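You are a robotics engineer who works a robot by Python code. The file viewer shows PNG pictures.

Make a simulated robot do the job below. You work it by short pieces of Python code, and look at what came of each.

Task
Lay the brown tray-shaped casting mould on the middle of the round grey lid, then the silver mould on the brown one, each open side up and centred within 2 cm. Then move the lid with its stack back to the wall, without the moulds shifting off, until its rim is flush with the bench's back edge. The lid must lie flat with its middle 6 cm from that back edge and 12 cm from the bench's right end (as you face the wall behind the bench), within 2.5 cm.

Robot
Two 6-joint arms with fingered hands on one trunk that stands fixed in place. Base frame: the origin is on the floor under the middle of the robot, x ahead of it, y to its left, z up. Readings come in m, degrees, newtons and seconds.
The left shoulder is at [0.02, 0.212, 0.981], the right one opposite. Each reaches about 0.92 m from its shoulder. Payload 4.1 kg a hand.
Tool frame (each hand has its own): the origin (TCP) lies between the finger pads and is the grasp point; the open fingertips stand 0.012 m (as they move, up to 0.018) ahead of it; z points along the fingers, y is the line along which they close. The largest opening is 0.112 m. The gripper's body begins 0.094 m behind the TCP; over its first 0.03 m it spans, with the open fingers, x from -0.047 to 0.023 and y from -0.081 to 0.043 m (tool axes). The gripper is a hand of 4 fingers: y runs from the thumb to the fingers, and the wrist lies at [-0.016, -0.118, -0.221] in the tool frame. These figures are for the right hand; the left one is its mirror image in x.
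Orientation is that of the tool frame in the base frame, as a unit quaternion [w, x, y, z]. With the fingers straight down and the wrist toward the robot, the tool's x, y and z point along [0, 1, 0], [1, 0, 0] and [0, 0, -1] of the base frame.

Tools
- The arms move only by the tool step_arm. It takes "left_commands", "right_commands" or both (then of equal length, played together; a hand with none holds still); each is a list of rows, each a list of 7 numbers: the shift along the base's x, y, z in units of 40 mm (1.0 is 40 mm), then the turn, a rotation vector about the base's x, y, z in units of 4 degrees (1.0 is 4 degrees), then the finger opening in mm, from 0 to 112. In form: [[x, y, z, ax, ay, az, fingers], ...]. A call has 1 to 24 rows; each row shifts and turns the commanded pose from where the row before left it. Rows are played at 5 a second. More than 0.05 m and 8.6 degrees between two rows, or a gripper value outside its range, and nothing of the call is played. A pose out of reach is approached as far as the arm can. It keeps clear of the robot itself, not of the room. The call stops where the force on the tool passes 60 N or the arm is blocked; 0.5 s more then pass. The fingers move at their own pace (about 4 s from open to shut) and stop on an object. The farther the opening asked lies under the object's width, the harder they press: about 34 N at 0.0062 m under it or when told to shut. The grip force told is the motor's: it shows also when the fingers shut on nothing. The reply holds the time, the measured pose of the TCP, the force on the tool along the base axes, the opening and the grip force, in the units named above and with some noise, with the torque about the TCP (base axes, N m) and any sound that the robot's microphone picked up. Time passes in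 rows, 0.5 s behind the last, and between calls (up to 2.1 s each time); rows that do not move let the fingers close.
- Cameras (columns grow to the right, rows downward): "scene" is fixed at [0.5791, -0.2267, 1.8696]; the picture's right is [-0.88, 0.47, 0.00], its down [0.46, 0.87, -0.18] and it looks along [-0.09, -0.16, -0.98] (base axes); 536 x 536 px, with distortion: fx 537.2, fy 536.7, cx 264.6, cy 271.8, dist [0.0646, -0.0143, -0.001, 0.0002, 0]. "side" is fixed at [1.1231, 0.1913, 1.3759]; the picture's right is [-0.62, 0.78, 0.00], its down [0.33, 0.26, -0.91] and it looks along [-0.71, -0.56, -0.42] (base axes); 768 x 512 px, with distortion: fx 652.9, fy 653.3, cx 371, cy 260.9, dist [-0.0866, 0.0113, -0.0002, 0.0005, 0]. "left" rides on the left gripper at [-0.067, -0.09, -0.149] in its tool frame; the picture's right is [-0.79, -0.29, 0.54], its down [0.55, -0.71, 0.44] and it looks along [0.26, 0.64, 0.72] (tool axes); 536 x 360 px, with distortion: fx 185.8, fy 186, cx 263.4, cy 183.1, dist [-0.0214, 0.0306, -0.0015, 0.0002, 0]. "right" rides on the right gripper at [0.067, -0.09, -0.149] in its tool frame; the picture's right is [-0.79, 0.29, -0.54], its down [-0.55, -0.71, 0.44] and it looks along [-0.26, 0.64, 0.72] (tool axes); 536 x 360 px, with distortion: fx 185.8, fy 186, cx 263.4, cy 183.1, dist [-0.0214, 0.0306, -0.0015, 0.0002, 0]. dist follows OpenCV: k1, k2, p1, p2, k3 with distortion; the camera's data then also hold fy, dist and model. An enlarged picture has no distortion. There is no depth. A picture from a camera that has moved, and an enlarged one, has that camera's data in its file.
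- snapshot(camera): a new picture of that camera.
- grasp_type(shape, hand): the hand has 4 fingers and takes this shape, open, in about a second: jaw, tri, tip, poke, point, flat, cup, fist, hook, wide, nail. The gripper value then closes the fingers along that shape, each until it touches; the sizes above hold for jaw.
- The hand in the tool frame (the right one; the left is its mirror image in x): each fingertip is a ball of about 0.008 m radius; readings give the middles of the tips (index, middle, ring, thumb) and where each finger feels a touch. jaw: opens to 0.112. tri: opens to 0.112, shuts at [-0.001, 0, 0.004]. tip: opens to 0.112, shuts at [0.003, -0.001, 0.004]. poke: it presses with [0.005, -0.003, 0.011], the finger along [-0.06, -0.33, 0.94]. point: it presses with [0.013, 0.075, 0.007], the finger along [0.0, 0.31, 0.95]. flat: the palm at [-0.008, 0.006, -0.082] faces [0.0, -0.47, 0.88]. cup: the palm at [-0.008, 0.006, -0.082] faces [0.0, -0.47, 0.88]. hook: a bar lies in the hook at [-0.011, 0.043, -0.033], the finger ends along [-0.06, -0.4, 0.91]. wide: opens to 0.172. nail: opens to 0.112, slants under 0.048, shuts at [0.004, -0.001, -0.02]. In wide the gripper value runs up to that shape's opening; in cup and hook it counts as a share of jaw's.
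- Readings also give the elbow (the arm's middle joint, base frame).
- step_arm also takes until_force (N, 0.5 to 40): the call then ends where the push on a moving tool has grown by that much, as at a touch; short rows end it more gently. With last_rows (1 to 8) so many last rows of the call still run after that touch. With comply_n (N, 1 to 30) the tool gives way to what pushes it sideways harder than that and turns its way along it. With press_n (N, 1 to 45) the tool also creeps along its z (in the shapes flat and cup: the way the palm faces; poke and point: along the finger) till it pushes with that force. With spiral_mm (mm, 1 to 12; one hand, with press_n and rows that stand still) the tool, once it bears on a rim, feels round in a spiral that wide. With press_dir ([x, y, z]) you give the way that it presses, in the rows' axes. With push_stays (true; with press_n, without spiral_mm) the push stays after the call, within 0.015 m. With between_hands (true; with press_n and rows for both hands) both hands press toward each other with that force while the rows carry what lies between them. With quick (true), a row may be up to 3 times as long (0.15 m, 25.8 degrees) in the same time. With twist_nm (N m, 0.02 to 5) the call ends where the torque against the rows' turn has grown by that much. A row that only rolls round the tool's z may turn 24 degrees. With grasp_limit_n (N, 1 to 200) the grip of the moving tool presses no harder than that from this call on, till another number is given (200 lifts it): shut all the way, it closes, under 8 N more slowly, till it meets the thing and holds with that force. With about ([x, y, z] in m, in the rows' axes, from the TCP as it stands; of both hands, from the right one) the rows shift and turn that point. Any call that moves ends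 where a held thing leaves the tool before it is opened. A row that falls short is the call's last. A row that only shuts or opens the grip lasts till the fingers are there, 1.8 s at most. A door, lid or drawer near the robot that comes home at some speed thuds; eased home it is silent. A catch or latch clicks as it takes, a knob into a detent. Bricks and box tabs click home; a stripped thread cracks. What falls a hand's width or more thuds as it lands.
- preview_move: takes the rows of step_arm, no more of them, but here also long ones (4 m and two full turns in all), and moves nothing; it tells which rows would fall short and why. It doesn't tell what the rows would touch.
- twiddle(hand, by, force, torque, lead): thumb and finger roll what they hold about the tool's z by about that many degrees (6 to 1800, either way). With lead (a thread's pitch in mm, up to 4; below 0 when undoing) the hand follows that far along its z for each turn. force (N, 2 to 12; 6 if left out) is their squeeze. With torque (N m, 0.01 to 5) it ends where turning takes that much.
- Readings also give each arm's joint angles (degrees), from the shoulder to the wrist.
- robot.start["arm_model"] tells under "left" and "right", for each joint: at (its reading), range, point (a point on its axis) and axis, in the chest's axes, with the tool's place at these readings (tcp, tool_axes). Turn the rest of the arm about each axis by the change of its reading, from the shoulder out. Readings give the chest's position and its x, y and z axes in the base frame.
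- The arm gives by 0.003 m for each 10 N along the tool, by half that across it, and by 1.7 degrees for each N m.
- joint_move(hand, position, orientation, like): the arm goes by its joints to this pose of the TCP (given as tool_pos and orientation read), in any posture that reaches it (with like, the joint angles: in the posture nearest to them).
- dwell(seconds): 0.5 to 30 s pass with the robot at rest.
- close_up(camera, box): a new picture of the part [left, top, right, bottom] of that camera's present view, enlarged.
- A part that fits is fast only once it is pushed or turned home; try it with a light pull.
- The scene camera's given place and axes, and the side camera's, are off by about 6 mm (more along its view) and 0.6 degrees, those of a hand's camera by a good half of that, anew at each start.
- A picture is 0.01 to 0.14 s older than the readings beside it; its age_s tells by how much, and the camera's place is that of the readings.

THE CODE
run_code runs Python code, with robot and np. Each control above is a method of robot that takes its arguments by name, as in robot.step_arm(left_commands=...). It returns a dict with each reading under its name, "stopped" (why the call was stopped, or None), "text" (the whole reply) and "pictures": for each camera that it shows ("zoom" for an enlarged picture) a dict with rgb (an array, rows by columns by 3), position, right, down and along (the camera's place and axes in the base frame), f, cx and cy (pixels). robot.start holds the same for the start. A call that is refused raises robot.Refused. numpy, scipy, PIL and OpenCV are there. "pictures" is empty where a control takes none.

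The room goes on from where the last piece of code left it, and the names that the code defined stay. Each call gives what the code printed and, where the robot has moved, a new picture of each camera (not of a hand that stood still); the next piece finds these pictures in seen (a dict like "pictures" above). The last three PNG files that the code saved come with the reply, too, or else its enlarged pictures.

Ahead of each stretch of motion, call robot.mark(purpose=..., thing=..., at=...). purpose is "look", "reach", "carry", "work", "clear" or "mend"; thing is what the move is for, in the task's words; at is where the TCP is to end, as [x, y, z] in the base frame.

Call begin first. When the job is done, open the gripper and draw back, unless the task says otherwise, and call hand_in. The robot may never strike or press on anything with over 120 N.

Request:
begin()

```text
The code runs in /workdir/runs/start0.
t: 0.0
left_tool_pos: [0.392, -0.0277, 1.184]
left_orientation: [0.0, 0.867, 0.498, 0.0]
left_contact_force: [-0.7, -0.1, -0.2]
left_ft_torque: [0.01, 0.0, 0.0]
left_gripper_width: 0.1117
left_finger_force: 0.0
left_shape: jaw
left_fingertips: [[-0.0114, 0.0632, 0.0029], [0.0111, 0.064, 0.0037], [0.0334, 0.0641, -0.0001], [-0.0004, -0.0639, 0.0029]]
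left_joint angles: [-54.9, 12.8, 0.0, 93.5, -29.7, 57.7, 31.6]
left_elbow: [0.0883, 0.2428, 1.3492]
right_tool_pos: [0.3526, -0.4024, 1.1629]
right_orientation: [-0.001, 0.867, 0.498, 0.0]
right_contact_force: [0.1, 0.1, 0.1]
right_ft_torque: [0.03, 0.02, 0.04]
right_gripper_width: 0.1114
right_finger_force: 0.0
right_shape: jaw
right_fingertips: [[0.0117, 0.0626, 0.0039], [-0.0101, 0.0643, 0.004], [-0.0345, 0.0642, -0.0005], [-0.0007, -0.0647, 0.0016]]
right_joint angles: [-11.6, -16.0, 0.0, 110.3, -46.7, 63.6, 49.1]
right_elbow: [-0.047, -0.3507, 1.3192]
chest position: [-0.0, -0.0, 0.981]
chest axes: [[1.0, 0.0, 0.0], [0.0, 1.0, 0.0], [0.0, 0.0, 1.0]]
at 0 s; pictures: scene, right, left, side
```

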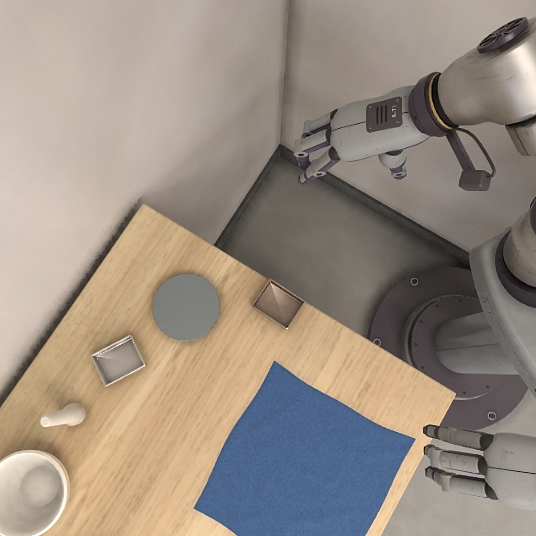

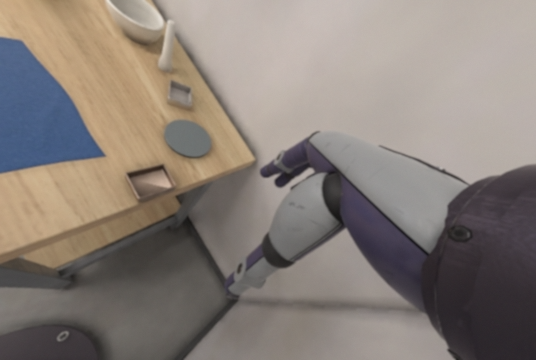

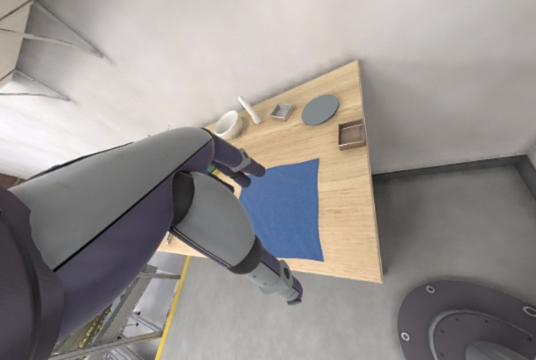

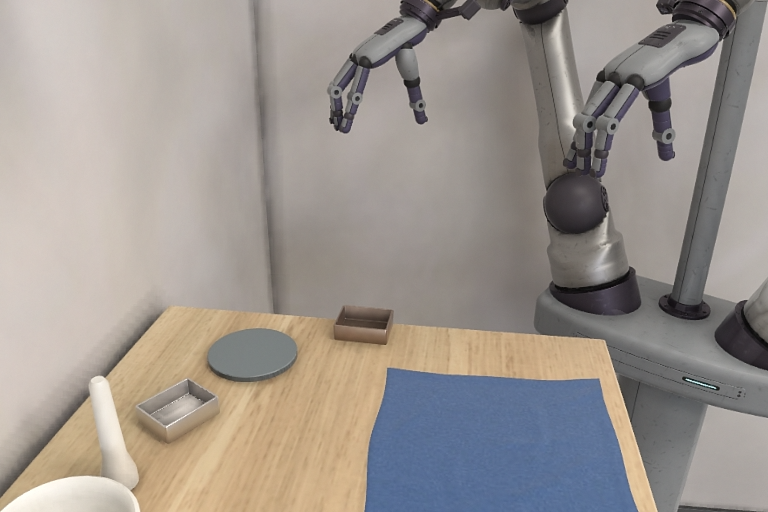

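```python
import cv2, json
from PIL import Image
print(robot.start.keys())
for k,v in robot.start['pictures'].items():
    print(k,{a:(b if a!='rgb' else b.shape) for a,b in v.items()})
print(json.dumps(robot.start['arm_model'],default=str)[:4000])
z1=robot.close_up(camera='scene',box=[130,190,330,390])
z2=robot.close_up(camera='side',box=[120,270,420,470])
print({a:(b if a!='rgb' else b.shape) for a,b in z1['pictures']['zoom'].items()})
print(z1['text'])
```

```text
dict_keys(['stopped', 'text', 't', 'left_tool_pos', 'left_orientation', 'left_contact_force', 'left_ft_torque', 'left_gripper_width', 'left_finger_force', 'left_shape', 'left_fingertips', 'left_joint angles', 'left_elbow', 'right_tool_pos', 'right_orientation', 'right_contact_force', 'right_ft_torque', 'right_gripper_width', 'right_finger_force', 'right_shape', 'right_fingertips', 'right_joint angles', 'right_elbow', 'chest position', 'chest axes', 'pictures', 'arm_model'])
scene {'position': array([ 0.5791, -0.2267,  1.8696]), 'right': array([-0.8824,  0.4706,  0.    ]), 'down': array([ 0.4628,  0.8678, -0.1807]), 'along': array([-0.085 , -0.1595, -0.9835]), 'f': 537.2, 'cx': 264.6, 'cy': 271.8, 'fy': 536.7, 'dist': array([ 0.0646, -0.0143, -0.001 ,  0.0002,  0.    ]), 'model': 'radial', 'age_s': 0.105, 'rgb': (536, 536, 3)}
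right {'position': array([ 0.3089, -0.3004,  1.3114]), 'right': array([-0.1517, -0.8284,  0.5391]), 'down': array([-0.8921, -0.12  , -0.4356]), 'along': array([ 0.4255, -0.5471, -0.7209]), 'f': 185.8, 'cx': 263.4, 'cy': 183.1, 'fy': 186.0, 'dist': array([-0.0214,  0.0306, -0.0015,  0.0002,  0.    ]), 'model': 'radial', 'age_s': 0.03, 'rgb': (360, 536, 3)}
left {'position': array([ 0.2803, -0.0405,  1.333 ]), 'right': array([-0.6478, -0.5394, -0.538 ]), 'down': array([-0.335 ,  0.8359, -0.4348]), 'along': array([ 0.6843, -0.1014, -0.7221]), 'f': 185.8, 'cx': 263.4, 'cy': 183.1, 'fy': 186.0, 'dist': array([-0.0214,  0.0306, -0.0015,  0.0002,  0.    ]), 'model': 'radial', 'age_s': 0.042, 'rgb': (360, 536, 3)}
side {'position': array([1.1231, 0.1913, 1.3759]), 'right': array([-0.6213,  0.7836,  0.    ]), 'down': array([ 0.3302,  0.2619, -0.9068]), 'along': array([-0.7106, -0.5634, -0.4215]), 'f': 652.9, 'cx': 371.0, 'cy': 260.9, 'fy': 653.3, 'dist': array([-0.0866,  0.0113, -0.0002,  0.0005,  0.    ]), 'model': 'radial', 'age_s': 0.093, 'rgb': (512, 768, 3)}
{"left": {"at": [-54.94, 12.76, 0.0, 93.55, -29.74, 57.66, 31.61], "range": [[-129.0, 129.0], [-84.0, 118.0], [0.0, 0.0], [2.0, 147.0], [-164.0, 164.0], [-115.0, 115.0], [-172.0, 172.0]], "point": [[0.02, 0.1566, -0.1514], [0.02, 0.2119, 0.0], [0.0342, 0.2303, 0.1092], [0.0876, 0.2432, 0.3665], [0.143, 0.1724, 0.4026], [0.2977, 0.0459, 0.4235], [0.3341, 0.0247, 0.3676]], "axis": [[0.0, 0.3429, 0.9394], [0.8186, 0.5396, -0.197], [0.0, 0.0, 0.0], [0.8186, 0.5396, -0.197], [-0.5513, 0.8343, -0.0057], [0.7907, 0.5247, 0.3153], [-0.5198, 0.3033, 0.7987]], "slides": [false, false, false, false, false, false, false], "tcp": [0.3915, -0.0279, 0.2021], "tool_axes": [[0.5039, 0.8638, -0.0001], [0.8638, -0.5039, -0.0001], [-0.0001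, 0.0, -1.0]]}, "right": {"at": [-11.61, -16.0, 0.0, 110.34, -46.7, 63.61, 49.13], "range": [[-129.0, 129.0], [-84.0, 118.0], [0.0, 0.0], [2.0, 147.0], [-164.0, 164.0], [-115.0, 115.0], [-172.0, 172.0]], "point": [[0.02, -0.1566, -0.1514], [0.02, -0.2119, 0.0], [-0.0101, -0.2545, 0.0987], [-0.0463, -0.3508, 0.3408], [0.0442, -0.3435, 0.3749], [0.2427, -0.3569, 0.4029], [0.2791, -0.3781, 0.347]], "axis": [[0.0, 0.3429, -0.9394], [-0.2013, 0.9201, 0.3359], [0.0, 0.0, 0.0], [-0.2013, 0.9201, 0.3359], [0.9767, 0.2145, -0.0022], [-0.192, 0.8695, -0.4551], [0.5198, -0.3032, -0.7986]], "slides": [false, false, false, false, false, false, false], "tcp": [0.3531, -0.4022, 0.1816], "tool_axes": [[0.5038, 0.8638, 0.0], [0.8638, -0.5038, 0.0], [0.0, 0.0, -1.0]]}}
{'position': array([ 0.5791, -0.2267,  1.8696]), 'right': array([-0.8824,  0.4706,  0.    ]), 'down': array([ 0.4628,  0.8678, -0.1807]), 'along': array([-0.085 , -0.1595, -0.9835]), 'f': 1441.8, 'cx': 360.2, 'cy': 219.2, 'age_s': 0.105, 'rgb': (536, 536, 3)}
2.68 times; it has an f, cx and cy of its own
at 0 s; pictures: 002_zoom.png, 003_zoom.png
```

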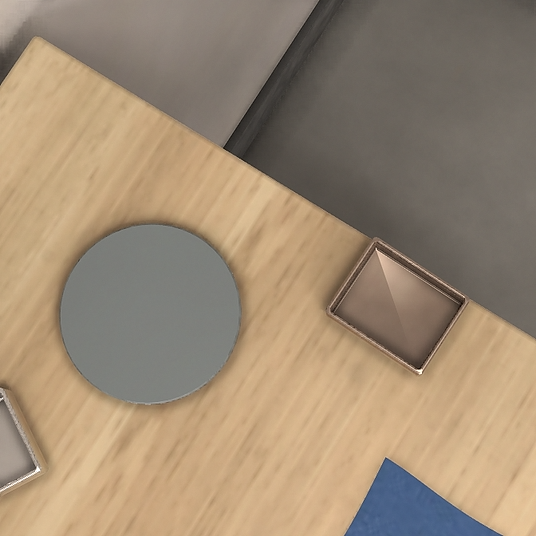

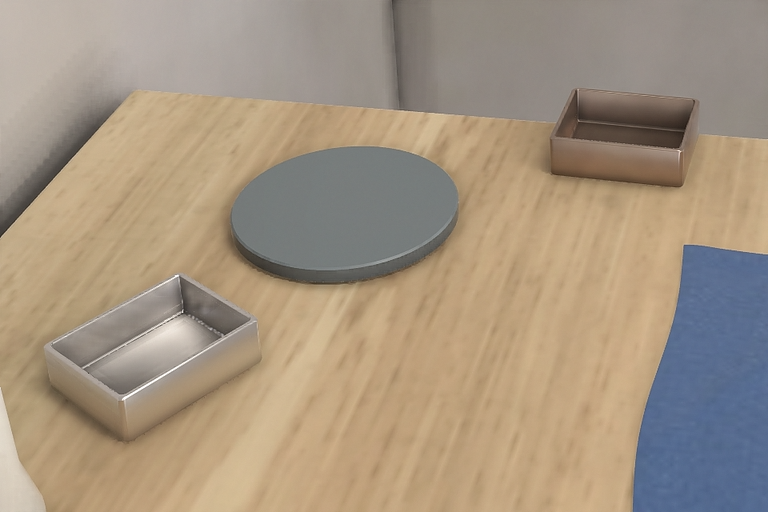

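```python
Z={}
def zoom(name,cam,box):
    r=robot.close_up(camera=cam,box=box); Z[name]=r['pictures']['zoom']; return Z[name]
def ray(c,uv):
    u,v=uv
    if 'dist' in c:
        K=np.array([[c['f'],0,c['cx']],[0,c.get('fy',c['f']),c['cy']],[0,0,1]])
        x,y=cv2.undistortPoints(np.array([[[u,v]]],float),K,np.array(c['dist'],float))[0,0]
    else:
        x,y=(u-c['cx'])/c['f'],(v-c['cy'])/c.get('fy',c['f'])
    d=np.array(c['right'])*x+np.array(c['down'])*y+np.array(c['along'])
    return np.array(c['position']),d/np.linalg.norm(d)
def onz(c,uv,z):
    p,d=ray(c,uv); return p+d*(z-p[2])/d[2]
def tri(*obs):
    A=np.zeros((3,3));b=np.zeros(3);R=[]
    for c,uv in obs:
        p,d=ray(c,uv);M=np.eye(3)-np.outer(d,d);A+=M;b+=M@p;R.append((p,M))
    X=np.linalg.solve(A,b)
    return X,[float(np.linalg.norm(M@(X-p))) for p,M in R]
def proj(c,X):
    X=np.atleast_2d(X)-np.array(c['position'])
    q=np.stack([X@np.array(c['right']),X@np.array(c['down']),X@np.array(c['along'])],1)
    K=np.array([[c['f'],0,c['cx']],[0,c.get('fy',c['f']),c['cy']],[0,0,1]])
    return cv2.projectPoints(q,np.zeros(3),np.zeros(3),K,np.array(c.get('dist',np.zeros(5)),float))[0][:,0]
np.set_printoptions(precision=4,suppress=True)
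S0=robot.start['pictures']
Z['sc0']=z1['pictures']['zoom'];Z['si0']=z2['pictures']['zoom']
zoom('sc_br','scene',[234,260,324,350]);zoom('sc_si','scene',[74,316,164,406]);zoom('sc_lid','scene',[142,262,232,352])
```

```text
at 0 s; pictures: 004_zoom.png, 005_zoom.png, 006_zoom.png
```

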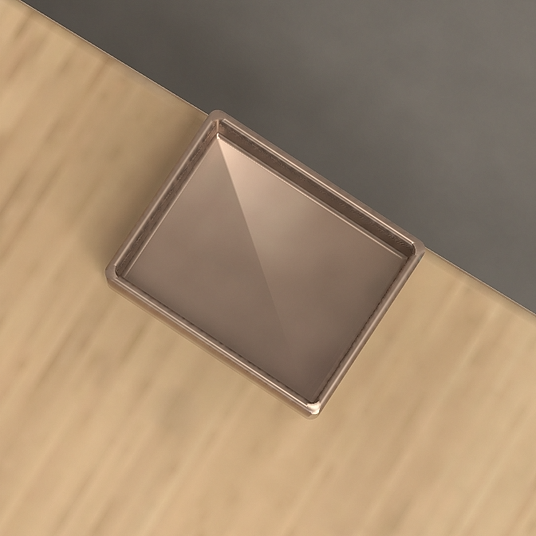

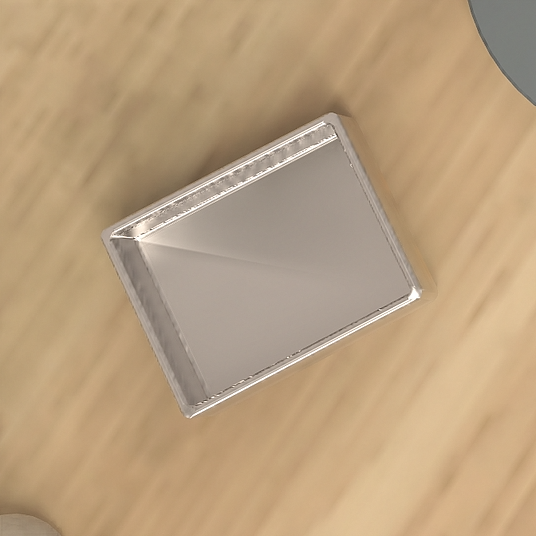

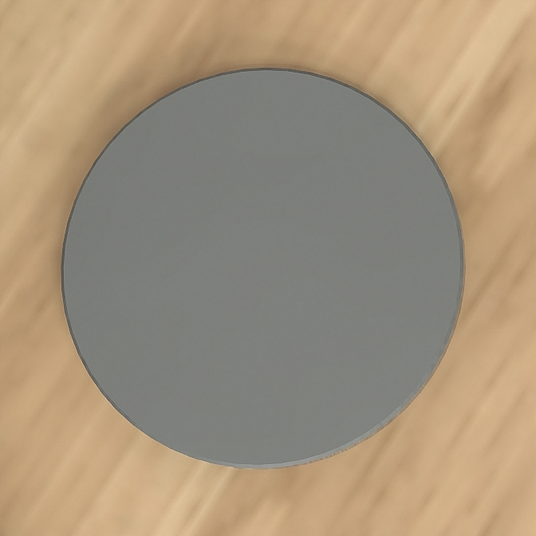

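```python
zoom('si_br','side',[300,282,428,367]);zoom('si_si','side',[114,368,242,453]);zoom('si_lid','side',[188,312,316,397]);
```

```text
at 0 s; pictures: 007_zoom.png, 008_zoom.png, 009_zoom.png
```

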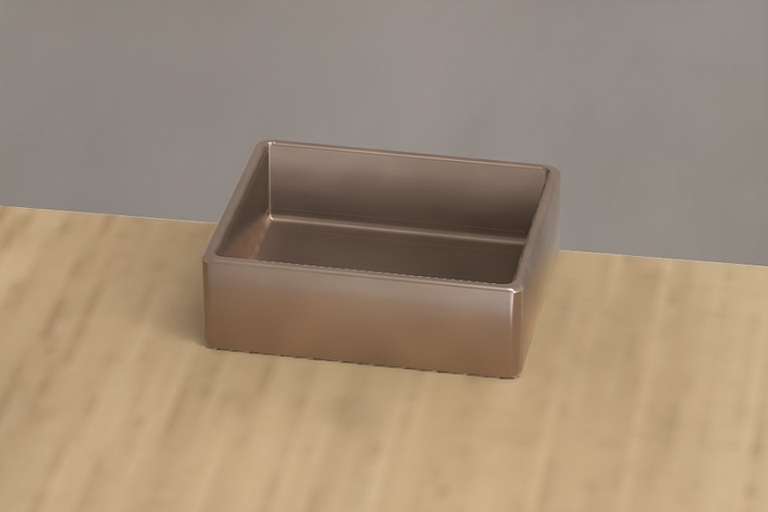

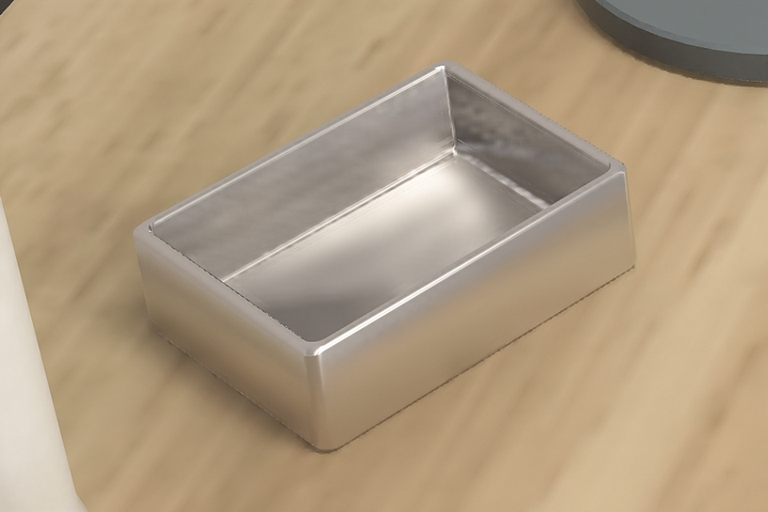

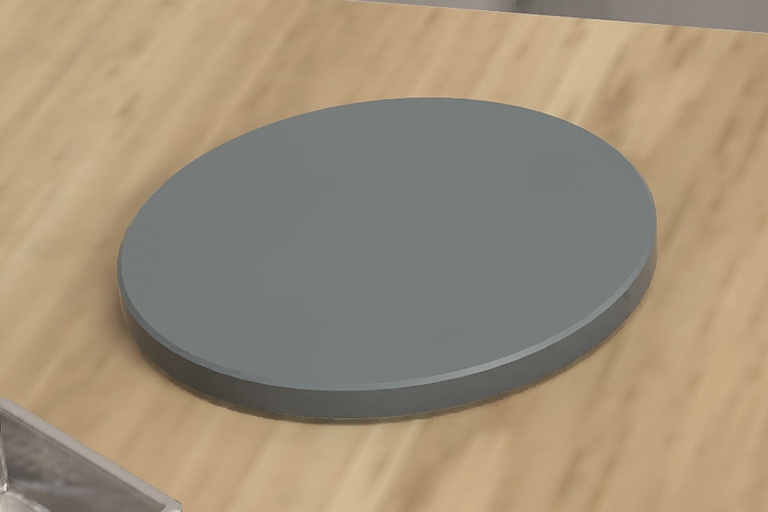

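```python
brs=[(215,108),(427,247),(317,417),(104,274)];bri=[(262,139),(561,167),(522,291),(201,260)]
sis=[(335,111),(424,296),(187,419),(100,233)];sii=[(447,60),(629,165),(313,355),(131,230)]
BR=[];SI=[]
for a,b in zip(brs,bri):
    X,e=tri((Z['sc_br'],a),(Z['si_br'],b));BR.append(X);print('br',X,e)
for a,b in zip(sis,sii):
    X,e=tri((Z['sc_si'],a),(Z['si_si'],b));SI.append(X);print('si',X,e)
BR=np.array(BR);SI=np.array(SI)
for M in (BR,SI):
    print(M.mean(0),[ (round(np.linalg.norm(M[(i+1)%4]-M[i]),4), round(np.degrees(np.arctan2(*(M[(i+1)%4]-M[i])[[1,0]])),1)) for i in range(4)])
print('corner',tri((Z['sc0'],(35,35)),(Z['si0'],(135,89))))
print('front corner',tri((S0['scene'],(456,394)),(S0['side'],(605,340))))
print('lid',tri((Z['sc_lid'],(262,266)),(Z['si_lid'],(387,240))))
zoom('sc_c1','scene',[100,160,190,250]);zoom('sc_c2','scene',[400,350,490,440]);zoom('si_c1','side',[100,270,228,355]);
```

```text
br [ 0.4914 -0.3645  0.9141] [0.002882048026716351, 0.0028820480267162324]
br [ 0.456  -0.2981  0.9136] [0.0016304886164293139, 0.0016304886164294433]
br [ 0.5097 -0.2689  0.915 ] [0.0014226235879088757, 0.0014226235879088642]
br [ 0.5452 -0.336   0.9151] [0.0021851590125246557, 0.002185159012524746]
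si [ 0.7541 -0.39    0.9181] [0.003985788003151131, 0.003985788003151221]
si [ 0.7548 -0.3296  0.9197] [0.003150351175870669, 0.0031503511758706874]
si [ 0.8295 -0.3296  0.9207] [0.004004595187877161, 0.004004595187877097]
si [ 0.829  -0.3897  0.9202] [0.0045275039898808635, 0.004527503989881126]
[ 0.5006 -0.3169  0.9145] [(np.float64(0.0753), np.float64(118.1)), (np.float64(0.0612), np.float64(28.4)), (np.float64(0.0759), np.float64(-62.2)), (np.float64(0.0608), np.float64(-152.1))]
[ 0.7919 -0.3597  0.9197] [(np.float64(0.0605), np.float64(89.4)), (np.float64(0.0747), np.float64(-0.1)), (np.float64(0.06), np.float64(-90.4)), (np.float64(0.0749), np.float64(-179.7))]
corner (array([ 0.6305, -0.6056,  0.8917]), [0.006034861714561828, 0.006034861714561786])
front corner (array([ 0.3   , -0.0343,  0.8871]), [0.0015327807318383192, 0.0015327807318383506])
lid (array([ 0.6486, -0.3915,  0.9011]), [0.0033300277770832282, 0.003330027777083253])
at 0 s; pictures: 010_zoom.png, 011_zoom.png, 012_zoom.png
```

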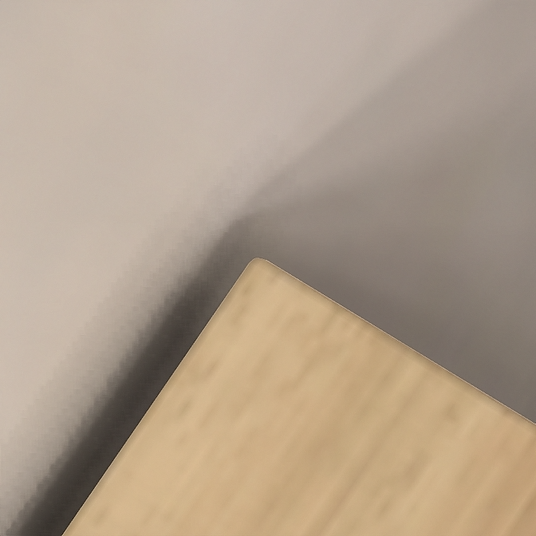

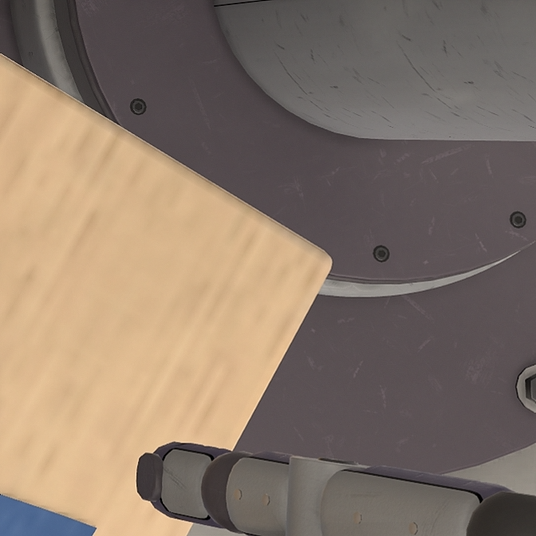

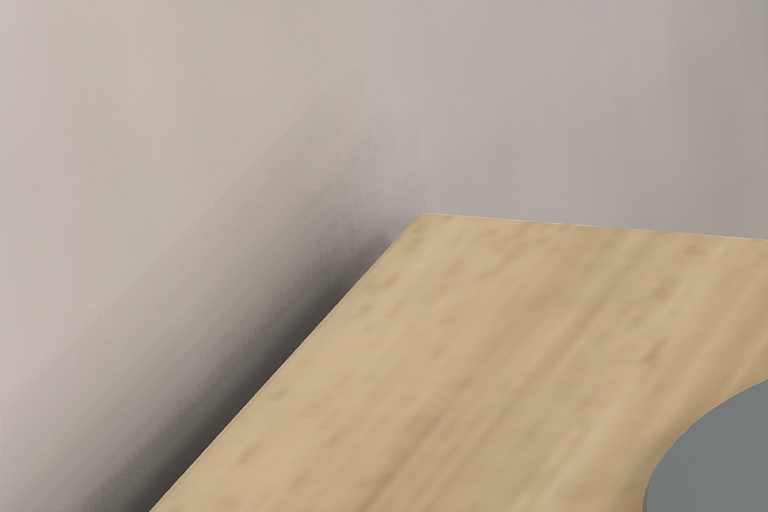

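```python
from scipy.spatial.transform import Rotation as Rot
def Rq(q): return Rot.from_quat([q[1],q[2],q[3],q[0]])
def tips(r,h='right'): return np.array(r[h+'_tool_pos'])+Rq(r[h+'_orientation']).apply(np.array(r[h+'_fingertips']))
def overlay(c,pts,name,rad=None,lines=None):
    im=np.ascontiguousarray(c['rgb']).copy()
    for X in pts:
        u=proj(c,X)[0]; 
        r=3 if rad is None else rad*c['f']/((X-c['position'])@c['along'])
        cv2.circle(im,(int(u[0]*16),int(u[1]*16)),int(r*16),(255,0,0),1,cv2.LINE_AA,4)
    for L in (lines or []):
        cv2.polylines(im,[np.round(proj(c,np.array(L))*16).astype(np.int32)],False,(0,255,0),1,cv2.LINE_AA,4)
    Image.fromarray(im).save(name)
    return im
TR=tips(robot.start);TL=tips(robot.start,'left')
print(TR,TL)
a=overlay(zoom('sc_R','scene',[285,95,415,225]),TR,'a.png',0.008)
b=overlay(zoom('si_R','side',[290,30,470,150]),TR,'b.png',0.008)
c=overlay(zoom('si_L','side',[530,70,710,190]),TL,'c.png',0.008)
```

```text
[[ 0.4126 -0.4238  1.1589]
 [ 0.403  -0.4435  1.1588]
 [ 0.3907 -0.4645  1.1633]
 [ 0.2964 -0.3704  1.1614]] [[ 0.4408 -0.0694  1.1811]
 [ 0.4529 -0.0504  1.1803]
 [ 0.4642 -0.0311  1.1841]
 [ 0.3366  0.0041  1.1811]]
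at 0 s; pictures: a.png, b.png, c.png
```

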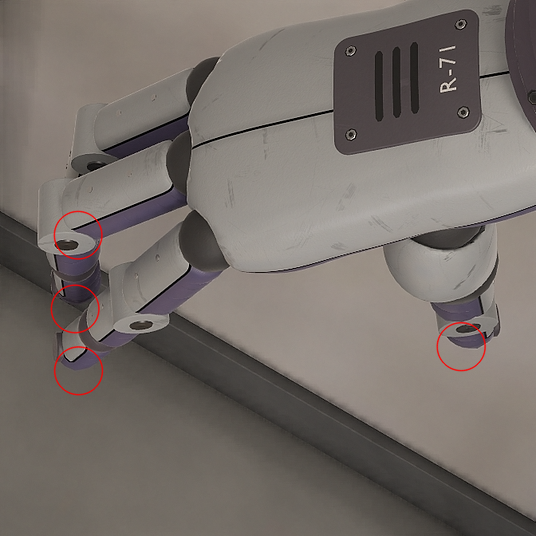

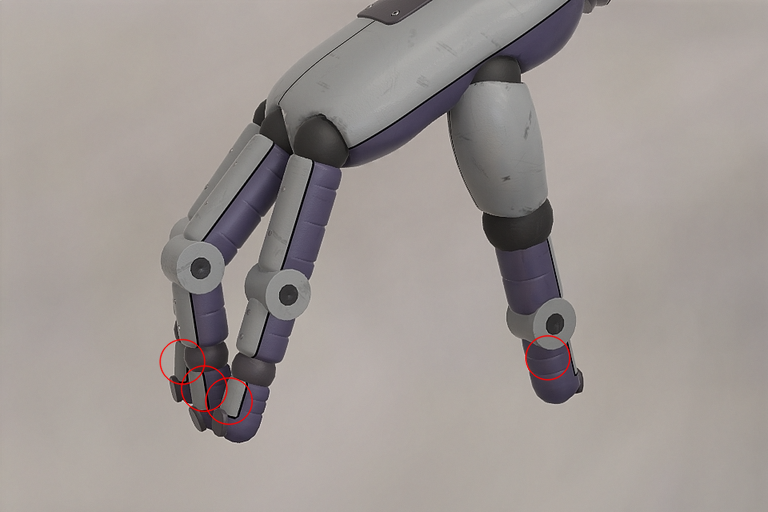

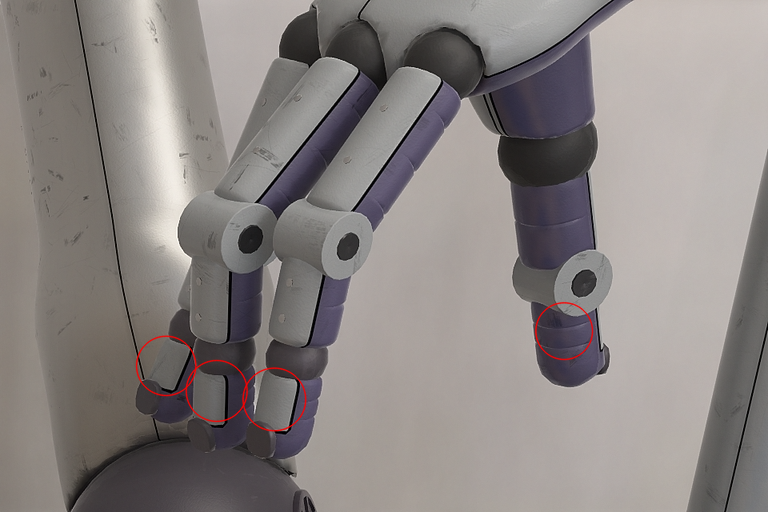

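```python
a=overlay(zoom('sc_L','scene',[406,400,536,530]),TL,'a.png',0.008)
Image.fromarray(zoom('r0','right',[100,70,295,201])['rgb']).resize((1072,720),Image.BICUBIC).save('b.png')
Image.fromarray(zoom('l0','left',[245,50,400,154])['rgb']).resize((1072,720),Image.BICUBIC).save('c.png')
```

```text
at 0 s; pictures: a.png, b.png, c.png
```

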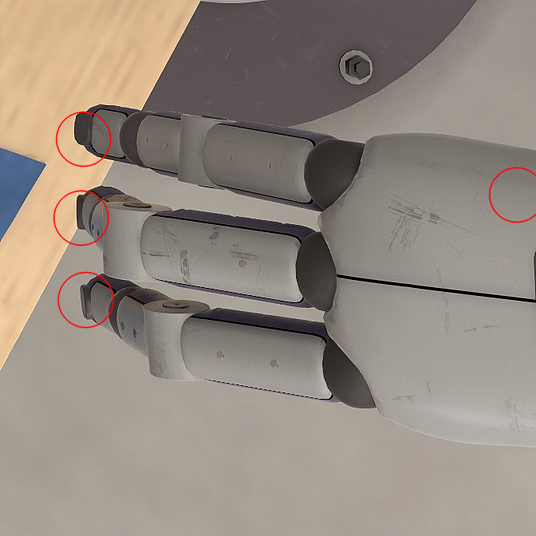

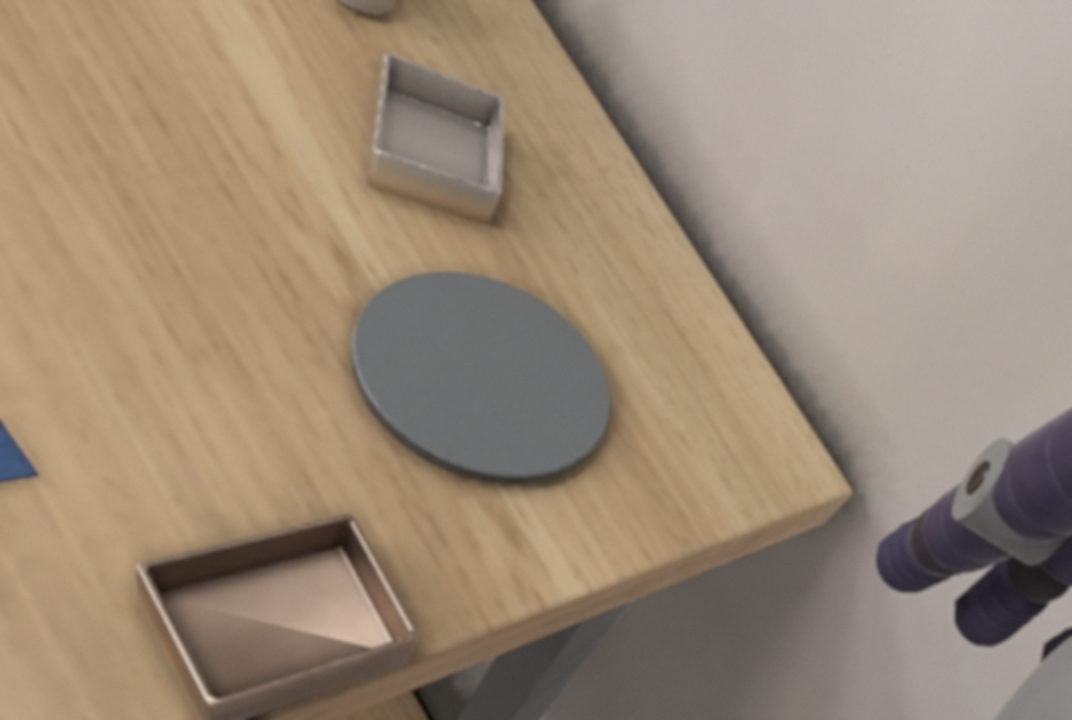

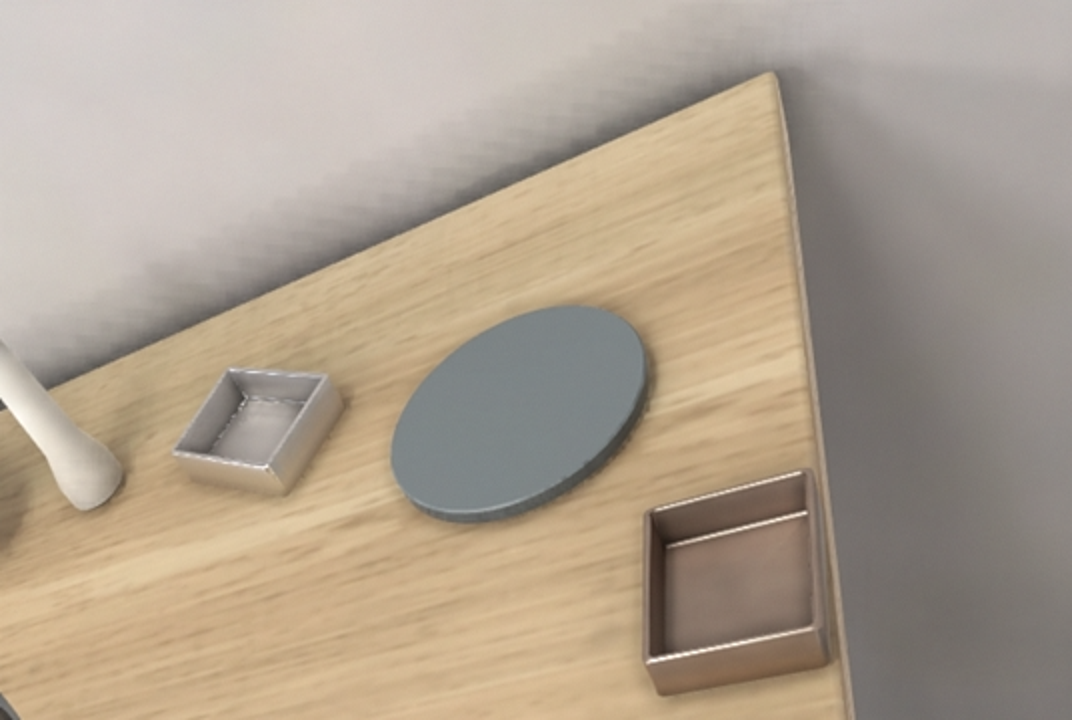

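```python
from scipy.optimize import least_squares
def corr(c,p):
    B=np.stack([c['right'],c['down'],c['along']],1)
    B2=B@Rot.from_rotvec(p[3:]).as_matrix()
    d=dict(c);d['position']=np.array(c['position'])+B@p[:3];d['right'],d['down'],d['along']=B2.T
    return d
def rect(x,y,a,L,W,z):
    u=np.array([np.cos(a),np.sin(a),0]);v=np.array([-np.sin(a),np.cos(a),0]);c=np.array([x,y,z])
    return np.array([c+sx*u*L/2+sy*v*W/2 for sx,sy in [(-1,-1),(-1,1),(1,1),(1,-1)]])
h2=lambda p:((p[0]+.5)/2-.5,(p[1]+.5)/2-.5)
OBS=[]
def add(cam,c,name,uv,s): OBS.append((cam,c,name,np.array(uv,float),s))
# brown order A,B,C,D -> rect idx (a=-62deg): A=(+,-)=3, B=(-,-)=0, C=(-,+)=1, D=(+,+)=2
bo=[3,0,1,2]
for i in range(4):
    add('scene',Z['sc_br'],f'b{bo[i]}',brs[i],2);add('side',Z['si_br'],f'b{bo[i]}',bri[i],2.5)
    add('scene',Z['sc_si'],f's{i}',sis[i],2);add('side',Z['si_si'],f's{i}',sii[i],2.5)
    add('right',Z['r0'],f'b{bo[i]}',h2([(417,636),(209,707),(135,566),(352,515)][i]),1.2)
    add('right',Z['r0'],f's{i}',h2([(502,195),(372,151),(386,54),(504,97)][i]),1.2)
    add('left',Z['l0'],f'b{bo[i]}',h2([(812,467),(826,629),(644,663),(643,510)][i]),1.2)
    add('left',Z['l0'],f's{i}',h2([(329,373),(270,472),(173,453),(228,368)][i]),1.2)
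add('side',Z['si_br'],'bb2',(205,349),3);add('side',Z['si_br'],'bb1',(521,379),3)
add('side',Z['si_si'],'sb2',(325,457),3);add('side',Z['si_si'],'sb1',(638,267),3)
add('scene',Z['sc_c1'],'c1',(256,253),2);add('side',Z['si_c1'],'c1',(424,212),3);add('right',Z['r0'],'c1',h2((853,490)),1.5);add('left',Z['l0'],'c1',h2((775,69)),1.5)
add('scene',Z['sc_c2'],'c2',(335,259),2);add('side',S0['side'],'c2',(605,339.5),1);add('left',S0['left'],'c2',(382,283),1.5)
for n,uv in [('R0',(241,420)),('R3',(551,382))]: add('side',Z['si_R'],n,uv,3)
for n,uv in [('L0',(171,393)),('L1',(222,420)),('L2',(282,429)),('L3',(566,358))]: add('side',Z['si_L'],n,uv,5)
for n,uv in [('R0',(80,347)),('R1',(77,283)),('R3',(466,325))]: add('scene',Z['sc_R'],n,uv,4)
for n,uv in [('L0',(102,131)),('L1',(102,212)),('L2',(105,299))]: add('scene',Z['sc_L'],n,uv,7)
add('right',Z['r0'],'R0',h2((905,562)),2);add('right',Z['r0'],'R1',h2((986,614)),2)
CN=['scene','side','right','left']
def model(p):
    zt,L,W,H,bx,by,ba,sx,sy,sa,c1x,c1y,c2x,c2y,L2,W2,H2=p[24:41]
    P={}
    for i,X in enumerate(rect(bx,by,ba,L,W,zt+H)):P[f'b{i}']=X;P[f'bb{i}']=X-[0,0,H]
    for i,X in enumerate(rect(sx,sy,sa,L2,W2,zt+H2)):P[f's{i}']=X;P[f'sb{i}']=X-[0,0,H2]
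    P['c1']=np.array([c1x,c1y,zt]);P['c2']=np.array([c2x,c2y,zt])
    for i in range(4):P[f'R{i}']=TR[i];P[f'L{i}']=TL[i]
    P.update(KNOWN)
    return P
KNOWN={}
sig=np.concatenate([[.004,.004,.008]+[np.radians(.5)]*3]*2+[[.0025,.0025,.004]+[np.radians(.3)]*3]*2)
def res(p):
    P=model(p);r=[p[:24]/sig]
    for cam,c,n,uv,s in OBS:
        k=CN.index(cam);r.append((proj(corr(c,p[6*k:6*k+6]),P[n])[0]-uv)/s)
    return np.concatenate(r)
p0=np.concatenate([np.zeros(24),[.895,.075,.06,.025,.5,-.317,np.radians(-62),.792,-.36,0,.63,-.606,.3,-.034,.075,.06,.025]])
def fit(p0):
    s=least_squares(res,p0,x_scale=0.01,loss='soft_l1');sd=np.sqrt(np.diag(np.linalg.inv(s.jac.T@s.jac)))
    print('cost',s.cost,len(s.fun));print(s.x[:24].reshape(4,6)*[1,1,1,57.3,57.3,57.3]);print(s.x[24:]);print(sd[24:])
    r=s.fun[24:].reshape(-1,2)
    print([(o[0],o[2],np.round(x,1)) for o,x in zip(OBS,r) if np.abs(x).max()>1.8])
    return s.x
PF=fit(p0)
def C(cam,c): k=CN.index(cam);return corr(c,PF[6*k:6*k+6])
```

```text
cost 19.946735562248612 138
[[-0.0012  0.0028  0.0152 -0.1162  0.0813  0.3736]
 [-0.0009 -0.0037 -0.0051  0.1933 -0.1313 -0.1143]
 [ 0.0014  0.0001 -0.0082 -0.1095 -0.0446  0.1169]
 [-0.0001  0.0006 -0.0004 -0.2249 -0.1837  0.1541]]
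[ 0.9006  0.0743  0.059   0.024   0.505  -0.3144 -1.0829  0.7912 -0.3596
 -0.01    0.6321 -0.5995  0.3098 -0.0358  0.074   0.0591  0.0238]
[0.0014 0.0004 0.0005 0.0006 0.001  0.0009 0.0048 0.0015 0.0013 0.005
 0.0014 0.0018 0.0015 0.0012 0.0004 0.0005 0.0006]
[('left', 's1', array([-1. , -1.8]))]
at 0 s; pictures: none, as the robot has not moved
```

```python
ZT=0.9005
def fitcirc(P):
    s=least_squares(lambda q:np.linalg.norm(P[:,:2]-q[:2],axis=1)-q[2],[*P[:,:2].mean(0),.06],loss='soft_l1',f_scale=.0005);return s.x,np.std(s.fun)
def lidmask(c):
    im=c['rgb'].astype(int);m=((im[...,0]-im[...,2])<14).astype(np.uint8)
    n,l,st,ce=cv2.connectedComponentsWithStats(m);k=l[im.shape[0]//2,im.shape[1]//2]
    return max(cv2.findContours((l==k).astype(np.uint8),cv2.RETR_EXTERNAL,cv2.CHAIN_APPROX_NONE)[0],key=len)[:,0]
c=C('scene',Z['sc_lid']);P=np.array([onz(c,p,ZT+.008) for p in lidmask(c)[::5]]);print(fitcirc(P));LID=fitcirc(P)[0]
def circ(x,y,r,z): t=np.linspace(0,2*np.pi,80);return np.stack([x+r*np.cos(t),y+r*np.sin(t),z+0*t],1)
overlay(C('side',Z['si_lid']),[],'a.png',lines=[circ(*LID,ZT),circ(*LID,ZT+.010)])
sc=C('scene',S0['scene']);si=C('side',S0['side'])
print('pestle top',tri((sc,(46,421)),(si,(98,381))),'base',onz(sc,(75,413),ZT+.02),onz(si,(121,476),ZT+.02))
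print('back edge',[onz(C('scene',Z['sc_c1']),p,ZT) for p in [(250,263),(62,535)]],onz(sc,(0,406),ZT),onz(si,(0,499),ZT))
c1=PF[34:36];c2=PF[36:38];v=(c2-c1)/np.linalg.norm(c2-c1);u=np.array([v[1],-v[0]]);print(u,v,np.linalg.norm(c2-c1),(LID[:2]-c1)@u,(LID[:2]-c1)@v)
```

```text
(array([ 0.6498, -0.3893,  0.0594]), np.float64(8.793418890196162e-05))
pestle top (array([ 0.8968, -0.3159,  1.0292]), [0.00012968483606043996, 0.0001296848360604784]) base [ 0.8915 -0.3162  0.9205] [ 0.8998 -0.3063  0.9205]
back edge [array([ 0.6353, -0.5979,  0.9005]), array([ 0.7235, -0.5478,  0.9005])] [ 1.0031 -0.3895  0.9005] [ 0.9898 -0.3929  0.9005]
[0.8681 0.4964] [-0.4964  0.8681] 0.6492614518772667 0.11972523197437274 0.17364820334658645
at 0 s; pictures: a.png
```

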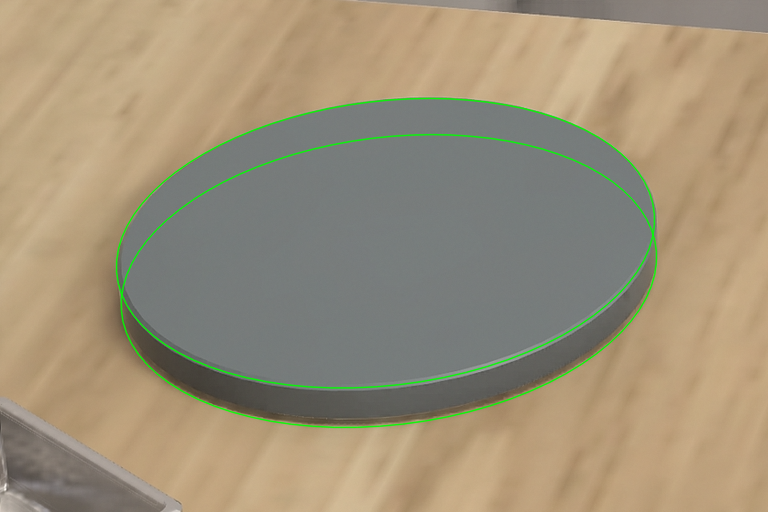

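```python
AM=robot.start['arm_model']['right']
def fk(q):
    R=np.eye(3);t=np.zeros(3);pts=[]
    for i in range(7):
        p=np.array(AM['point'][i]);a=np.array(AM['axis'][i]);pts.append(R@p+t+[0,0,.981])
        if np.linalg.norm(a)==0: continue
        Ri=Rot.from_rotvec(a/np.linalg.norm(a)*np.radians(q[i]-AM['at'][i])).as_matrix()
        t=t+R@(p-Ri@p);R=R@Ri
    return R@np.array(AM['tcp'])+t+[0,0,.981],R@np.array(AM['tool_axes']).T,np.array(pts)
for e in (2,10,20,30,40):
    q=list(AM['at']);q[3]=e;P=fk(q)[2];print(e,np.linalg.norm(P[5]-P[1]))
def ori(head,tilt=0,roll=0):
    # head: heading of tool y; tilt>0: fingertips lead along heading; roll about tool y
    R0=Rot.from_matrix(np.array([[0,1,0],[1,0,0],[0,0,-1]]).T)
    return Rot.from_euler('z',head,degrees=True)*Rot.from_euler('y',-tilt,degrees=True)*Rot.from_euler('x',roll,degrees=True)*R0
def ik(p,R,q0=None):
    idx=[0,1,3,4,5,6];q=np.array(AM['at'] if q0 is None else q0,float);rg=np.array(AM['range'])[idx]
    def f(x):
        qq=q.copy();qq[idx]=x;a,b,_=fk(qq);return np.concatenate([(a-p)*1000,Rot.from_matrix(b@R.as_matrix().T).as_rotvec()*300])
    s=least_squares(f,q[idx],bounds=(rg[:,0],rg[:,1]));q[idx]=s.x;return np.round(q,1),round(float(np.linalg.norm(s.fun)),2)
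last=robot.start
def pv(p,R):
    d=(np.array(p)-last['right_tool_pos'])/.04;w=(R*Rq(last['right_orientation']).inv()).as_rotvec(degrees=True)/4
    return robot.preview_move(right_commands=[[*d,*w,100]])['text']
for n,p,R in [('brown',[.505,-.3144,.917],ori(-62)),('brown28',[.505,-.3144,.917],ori(28)),('lid',[.65,-.389,.927],ori(-62)),('lid28',[.65,-.389,.95],ori(28,6))]+[(f'silver{t}',[.791,-.355,.918],ori(0,t)) for t in (0,4,6,8,10)]+[('silver up',[.79,-.355,.955],ori(0,10)),('push0',[.58,-.268,.917],ori(-60,-3)),('push1',[.641,-.374,.917],ori(-60,-3))]:
    print(n,ik(np.array(p),R),pv(p,R))
```

```text
2 0.6580620497618791
10 0.6643594055091878
20 0.6677656310493337
30 0.6661864970487916
40 0.6596347146823036
brown (array([ -8.5,  23.1,   0. , 122.8, -77.3,  55.8, 127.1]), 0.0) every row is in reach
right fingertips at the last pose, as now bent (base frame): [[0.546, -0.364, 0.912], [0.526, -0.376, 0.912], [0.506, -0.387, 0.916], [0.475, -0.258, 0.914]]
brown28 (array([  6.7,  18.2,   0. , 106.2,   7.6,  23.8, -46.6]), 0.0) every row is in reach
right fingertips at the last pose, as now bent (base frame): [[0.555, -0.274, 0.912], [0.567, -0.294, 0.912], [0.578, -0.314, 0.916], [0.449, -0.344, 0.914]]
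lid (array([ -0.7,  41.2,   0. ,  81.3, -66.8,  57.6,  98.2]), 0.0) every row is in reach
right fingertips at the last pose, as now bent (base frame): [[0.691, -0.439, 0.922], [0.671, -0.451, 0.922], [0.651, -0.461, 0.926], [0.62, -0.332, 0.924]]
lid28 (array([  25.4,   37.3,    0. ,   69.5, -153.7,  -43.1,  105.2]), 0.0) every row is in reach
right fingertips at the last pose, as now bent (base frame): [[0.701, -0.349, 0.952], [0.712, -0.368, 0.952], [0.723, -0.389, 0.956], [0.594, -0.419, 0.94]]
silver0 (array([  2.9,  67.3,   0. ,  17.1, -17.5,  54.9,  -5.1]), 21.44) right hand would fall short: row 1 (row 1: the arm is stretched; short by 0.035 m and 2.0 degrees; no clear posture reaches the last pose from here; it does with the tool turned by [-21.0, -21.0, 0.0] degrees about the base axes)
right fingertips at the last pose, as now bent (base frame): [[0.854, -0.343, 0.913], [0.855, -0.366, 0.913], [0.855, -0.389, 0.917], [0.727, -0.355, 0.915]]
silver4 (array([  3.4,  67.5,   0. ,  16.9, -16.2,  52.3,  -6.1]), 8.99) right hand would fall short: row 1 (row 1: the arm is stretched; short by 0.013 m and 1.0 degrees; no clear posture reaches the last pose from here; it does with the tool turned by [0.0, -15.0, 0.0] degrees about the base axes)
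right fingertips at the last pose, as now bent (base frame): [[0.855, -0.343, 0.918], [0.856, -0.366, 0.918], [0.855, -0.389, 0.922], [0.728, -0.355, 0.911]]
silver6 (array([  3.6,  67.6,   0. ,  16.7, -15.5,  51. ,  -6.7]), 2.85) every row is in reach
right fingertips at the last pose, as now bent (base frame): [[0.855, -0.343, 0.92], [0.856, -0.366, 0.92], [0.855, -0.389, 0.924], [0.728, -0.355, 0.908]]
silver8 (array([  3.9,  62.1,   0. ,  30.1, -17. ,  41.7,  -4.3]), 0.0) every row is in reach
right fingertips at the last pose, as now bent (base frame): [[0.854, -0.343, 0.922], [0.855, -0.366, 0.922], [0.855, -0.389, 0.926], [0.728, -0.355, 0.906]]
silver10 (array([  4.1,  58.4,   0. ,  39.6, -18.8,  34.1,  -2. ]), 0.0) every row is in reach
right fingertips at the last pose, as now bent (base frame): [[0.854, -0.343, 0.924], [0.855, -0.366, 0.925], [0.854, -0.389, 0.929], [0.729, -0.355, 0.904]]
silver up (array([  2.9,  59.4,   0. ,  30.1, -16.9,  42.6,  -4.3]), 0.0) every row is in reach
right fingertips at the last pose, as now bent (base frame): [[0.853, -0.343, 0.961], [0.854, -0.366, 0.962], [0.853, -0.389, 0.966], [0.728, -0.355, 0.941]]
push0 (array([-12.2,  34.3,   0. , 103.2, -67.2,  58. , 115.4]), 0.0) every row is in reach
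right fingertips at the last pose, as now bent (base frame): [[0.622, -0.316, 0.909], [0.603, -0.329, 0.909], [0.583, -0.34, 0.913], [0.548, -0.212, 0.918]]
push1 (array([ -1. ,  40.3,   0. ,  83.7, -64.3,  55.7,  96.6]), 0.0) every row is in reach
right fingertips at the last pose, as now bent (base frame): [[0.683, -0.422, 0.909], [0.664, -0.435, 0.909], [0.644, -0.446, 0.913], [0.609, -0.318, 0.918]]
at 0 s; pictures: scene, side
```

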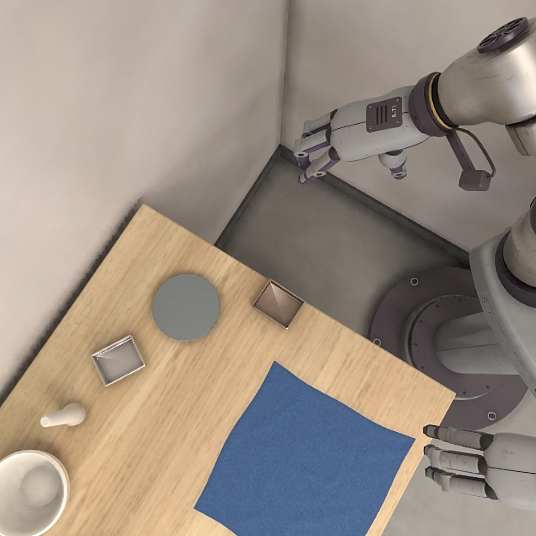

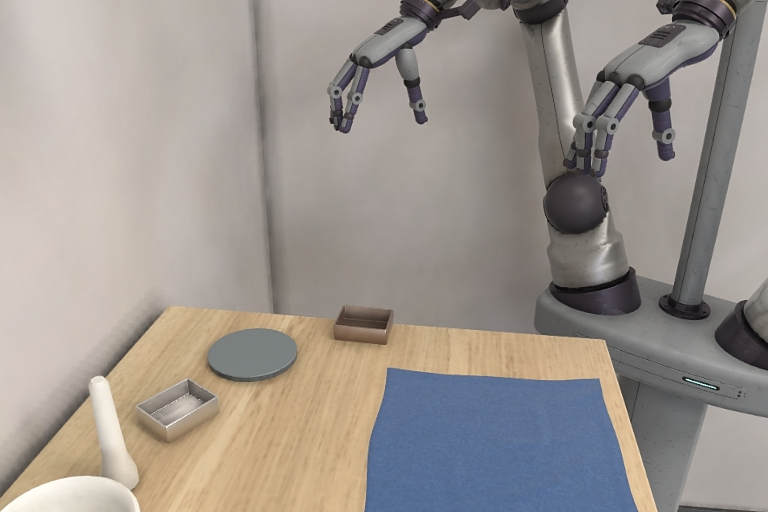

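```python
from scipy.spatial.transform import Slerp
from scipy.interpolate import BSpline
CMD={'p':np.array([.3529,-.4023,1.1628]),'R':ori(np.degrees(np.arctan2(-.5038,.8638))),'g':112.}
def plan(pts,R1=None,g1=None,n=10,rspan=(0,1),gspan=(0,1)):
    # smooth path through control points (B-spline), eased at both ends
    P=np.array([CMD['p']]+[np.array(p,float) for p in pts]);k=min(2,len(P)-1)
    kn=np.concatenate([[0]*k,np.linspace(0,1,len(P)-k+1),[1]*k]);D=BSpline(kn,P,k)(np.linspace(0,1,600))
    L=np.concatenate([[0],np.cumsum(np.linalg.norm(np.diff(D,axis=0),axis=1)+1e-12)]);L/=L[-1]
    s=(1-np.cos(np.pi*np.arange(n+1)/n))/2
    X=np.stack([np.interp(s,L,D[:,i]) for i in range(3)],1)
    R1=CMD['R'] if R1 is None else R1;g1=CMD['g'] if g1 is None else g1
    f=lambda sp:np.clip((s-sp[0])/(sp[1]-sp[0]),0,1)
    Rs=Slerp([0,1],Rot.concatenate([CMD['R'],R1]))(f(rspan));G=CMD['g']+(g1-CMD['g'])*f(gspan)
    rows=[[*((X[i+1]-X[i])/.04),*((Rs[i+1]*Rs[i].inv()).as_rotvec(degrees=True)/4),G[i+1]] for i in range(n)]
    return dict(rows=[[float(a) for a in r] for r in rows],X=X,Rs=Rs,G=G)
def show(r):
    print({k[6:] if k.startswith('right_') else k:v for k,v in r.items() if k not in('text','pictures','chest position','chest axes') and not k.startswith('left_')})
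    print('cmd',CMD['p'],'rot err',(Rq(r['right_orientation'])*CMD['R'].inv()).as_rotvec(degrees=True))
def run(pl,**kw):
    global last
    last=robot.step_arm(right_commands=pl['rows'],**kw)
    if last['stopped']: CMD.update(p=np.array(last['right_tool_pos']),R=Rq(last['right_orientation']),g=float(pl['G'][-1]))
    else: CMD.update(p=pl['X'][-1],R=pl['Rs'][-1],g=float(pl['G'][-1]))
    show(last);return last
BRC=np.array([.505,-.3144])
pl=plan([[.49,-.322,1.06],[*BRC,.965]],ori(-62),98,n=12,rspan=(0,.9))
print(robot.preview_move(right_commands=pl['rows'])['text'])
robot.mark(purpose='reach',thing='brown mould',at=[*BRC,.918])
last=robot.grasp_type(shape='tri',hand='right');show(last)
run(pl);
```

```text
every row is in reach
right fingertips at the last pose, as now bent (base frame): [[0.545, -0.364, 0.96], [0.525, -0.376, 0.96], [0.505, -0.387, 0.964], [0.475, -0.258, 0.962]]
{'stopped': None, 't': 0.9, 'tool_pos': [0.3526, -0.4023, 1.1629], 'orientation': [-0.001, 0.867, 0.498, 0.0], 'contact_force': [0.3, 0.0, -0.1], 'ft_torque': [0.04, -0.03, 0.03], 'gripper_width': 0.1114, 'finger_force': 0.1, 'shape': 'tri', 'fingertips': [[0.0117, 0.0626, 0.0039], [-0.0101, 0.0643, 0.004], [-0.0279, -0.018, -0.0372], [-0.0007, -0.0647, 0.0016]], 'joint angles': [-11.6, -16.0, 0.0, 110.3, -46.7, 63.6, 49.1], 'elbow': [-0.047, -0.3507, 1.3192]}
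cmd [ 0.3529 -0.4023  1.1628] rot err [ 0.0994  0.0571 -0.002 ]
{'stopped': None, 't': 3.7, 'tool_pos': [0.5037, -0.314, 0.9642], 'orientation': [0.0, 0.97, 0.242, 0.0], 'contact_force': [0.2, 0.1, 0.7], 'ft_torque': [0.02, -0.01, 0.0], 'gripper_width': 0.099, 'finger_force': 0.1, 'shape': 'tri', 'fingertips': [[0.0106, 0.0561, 0.0052], [-0.011, 0.0571, 0.0042], [-0.0264, -0.0207, -0.0451], [0.0001, -0.0585, 0.0042]], 'joint angles': [-12.0, 19.8, 0.0, 117.9, -69.8, 60.2, 118.4], 'elbow': [0.1774, -0.2975, 1.3093], "right joints allow a turn about the tool's z of": [90.0, -60.0]}
cmd [ 0.505  -0.3144  0.965 ] rot err [0.     0.     0.0169]
at 4 s; pictures: scene, right, side
```

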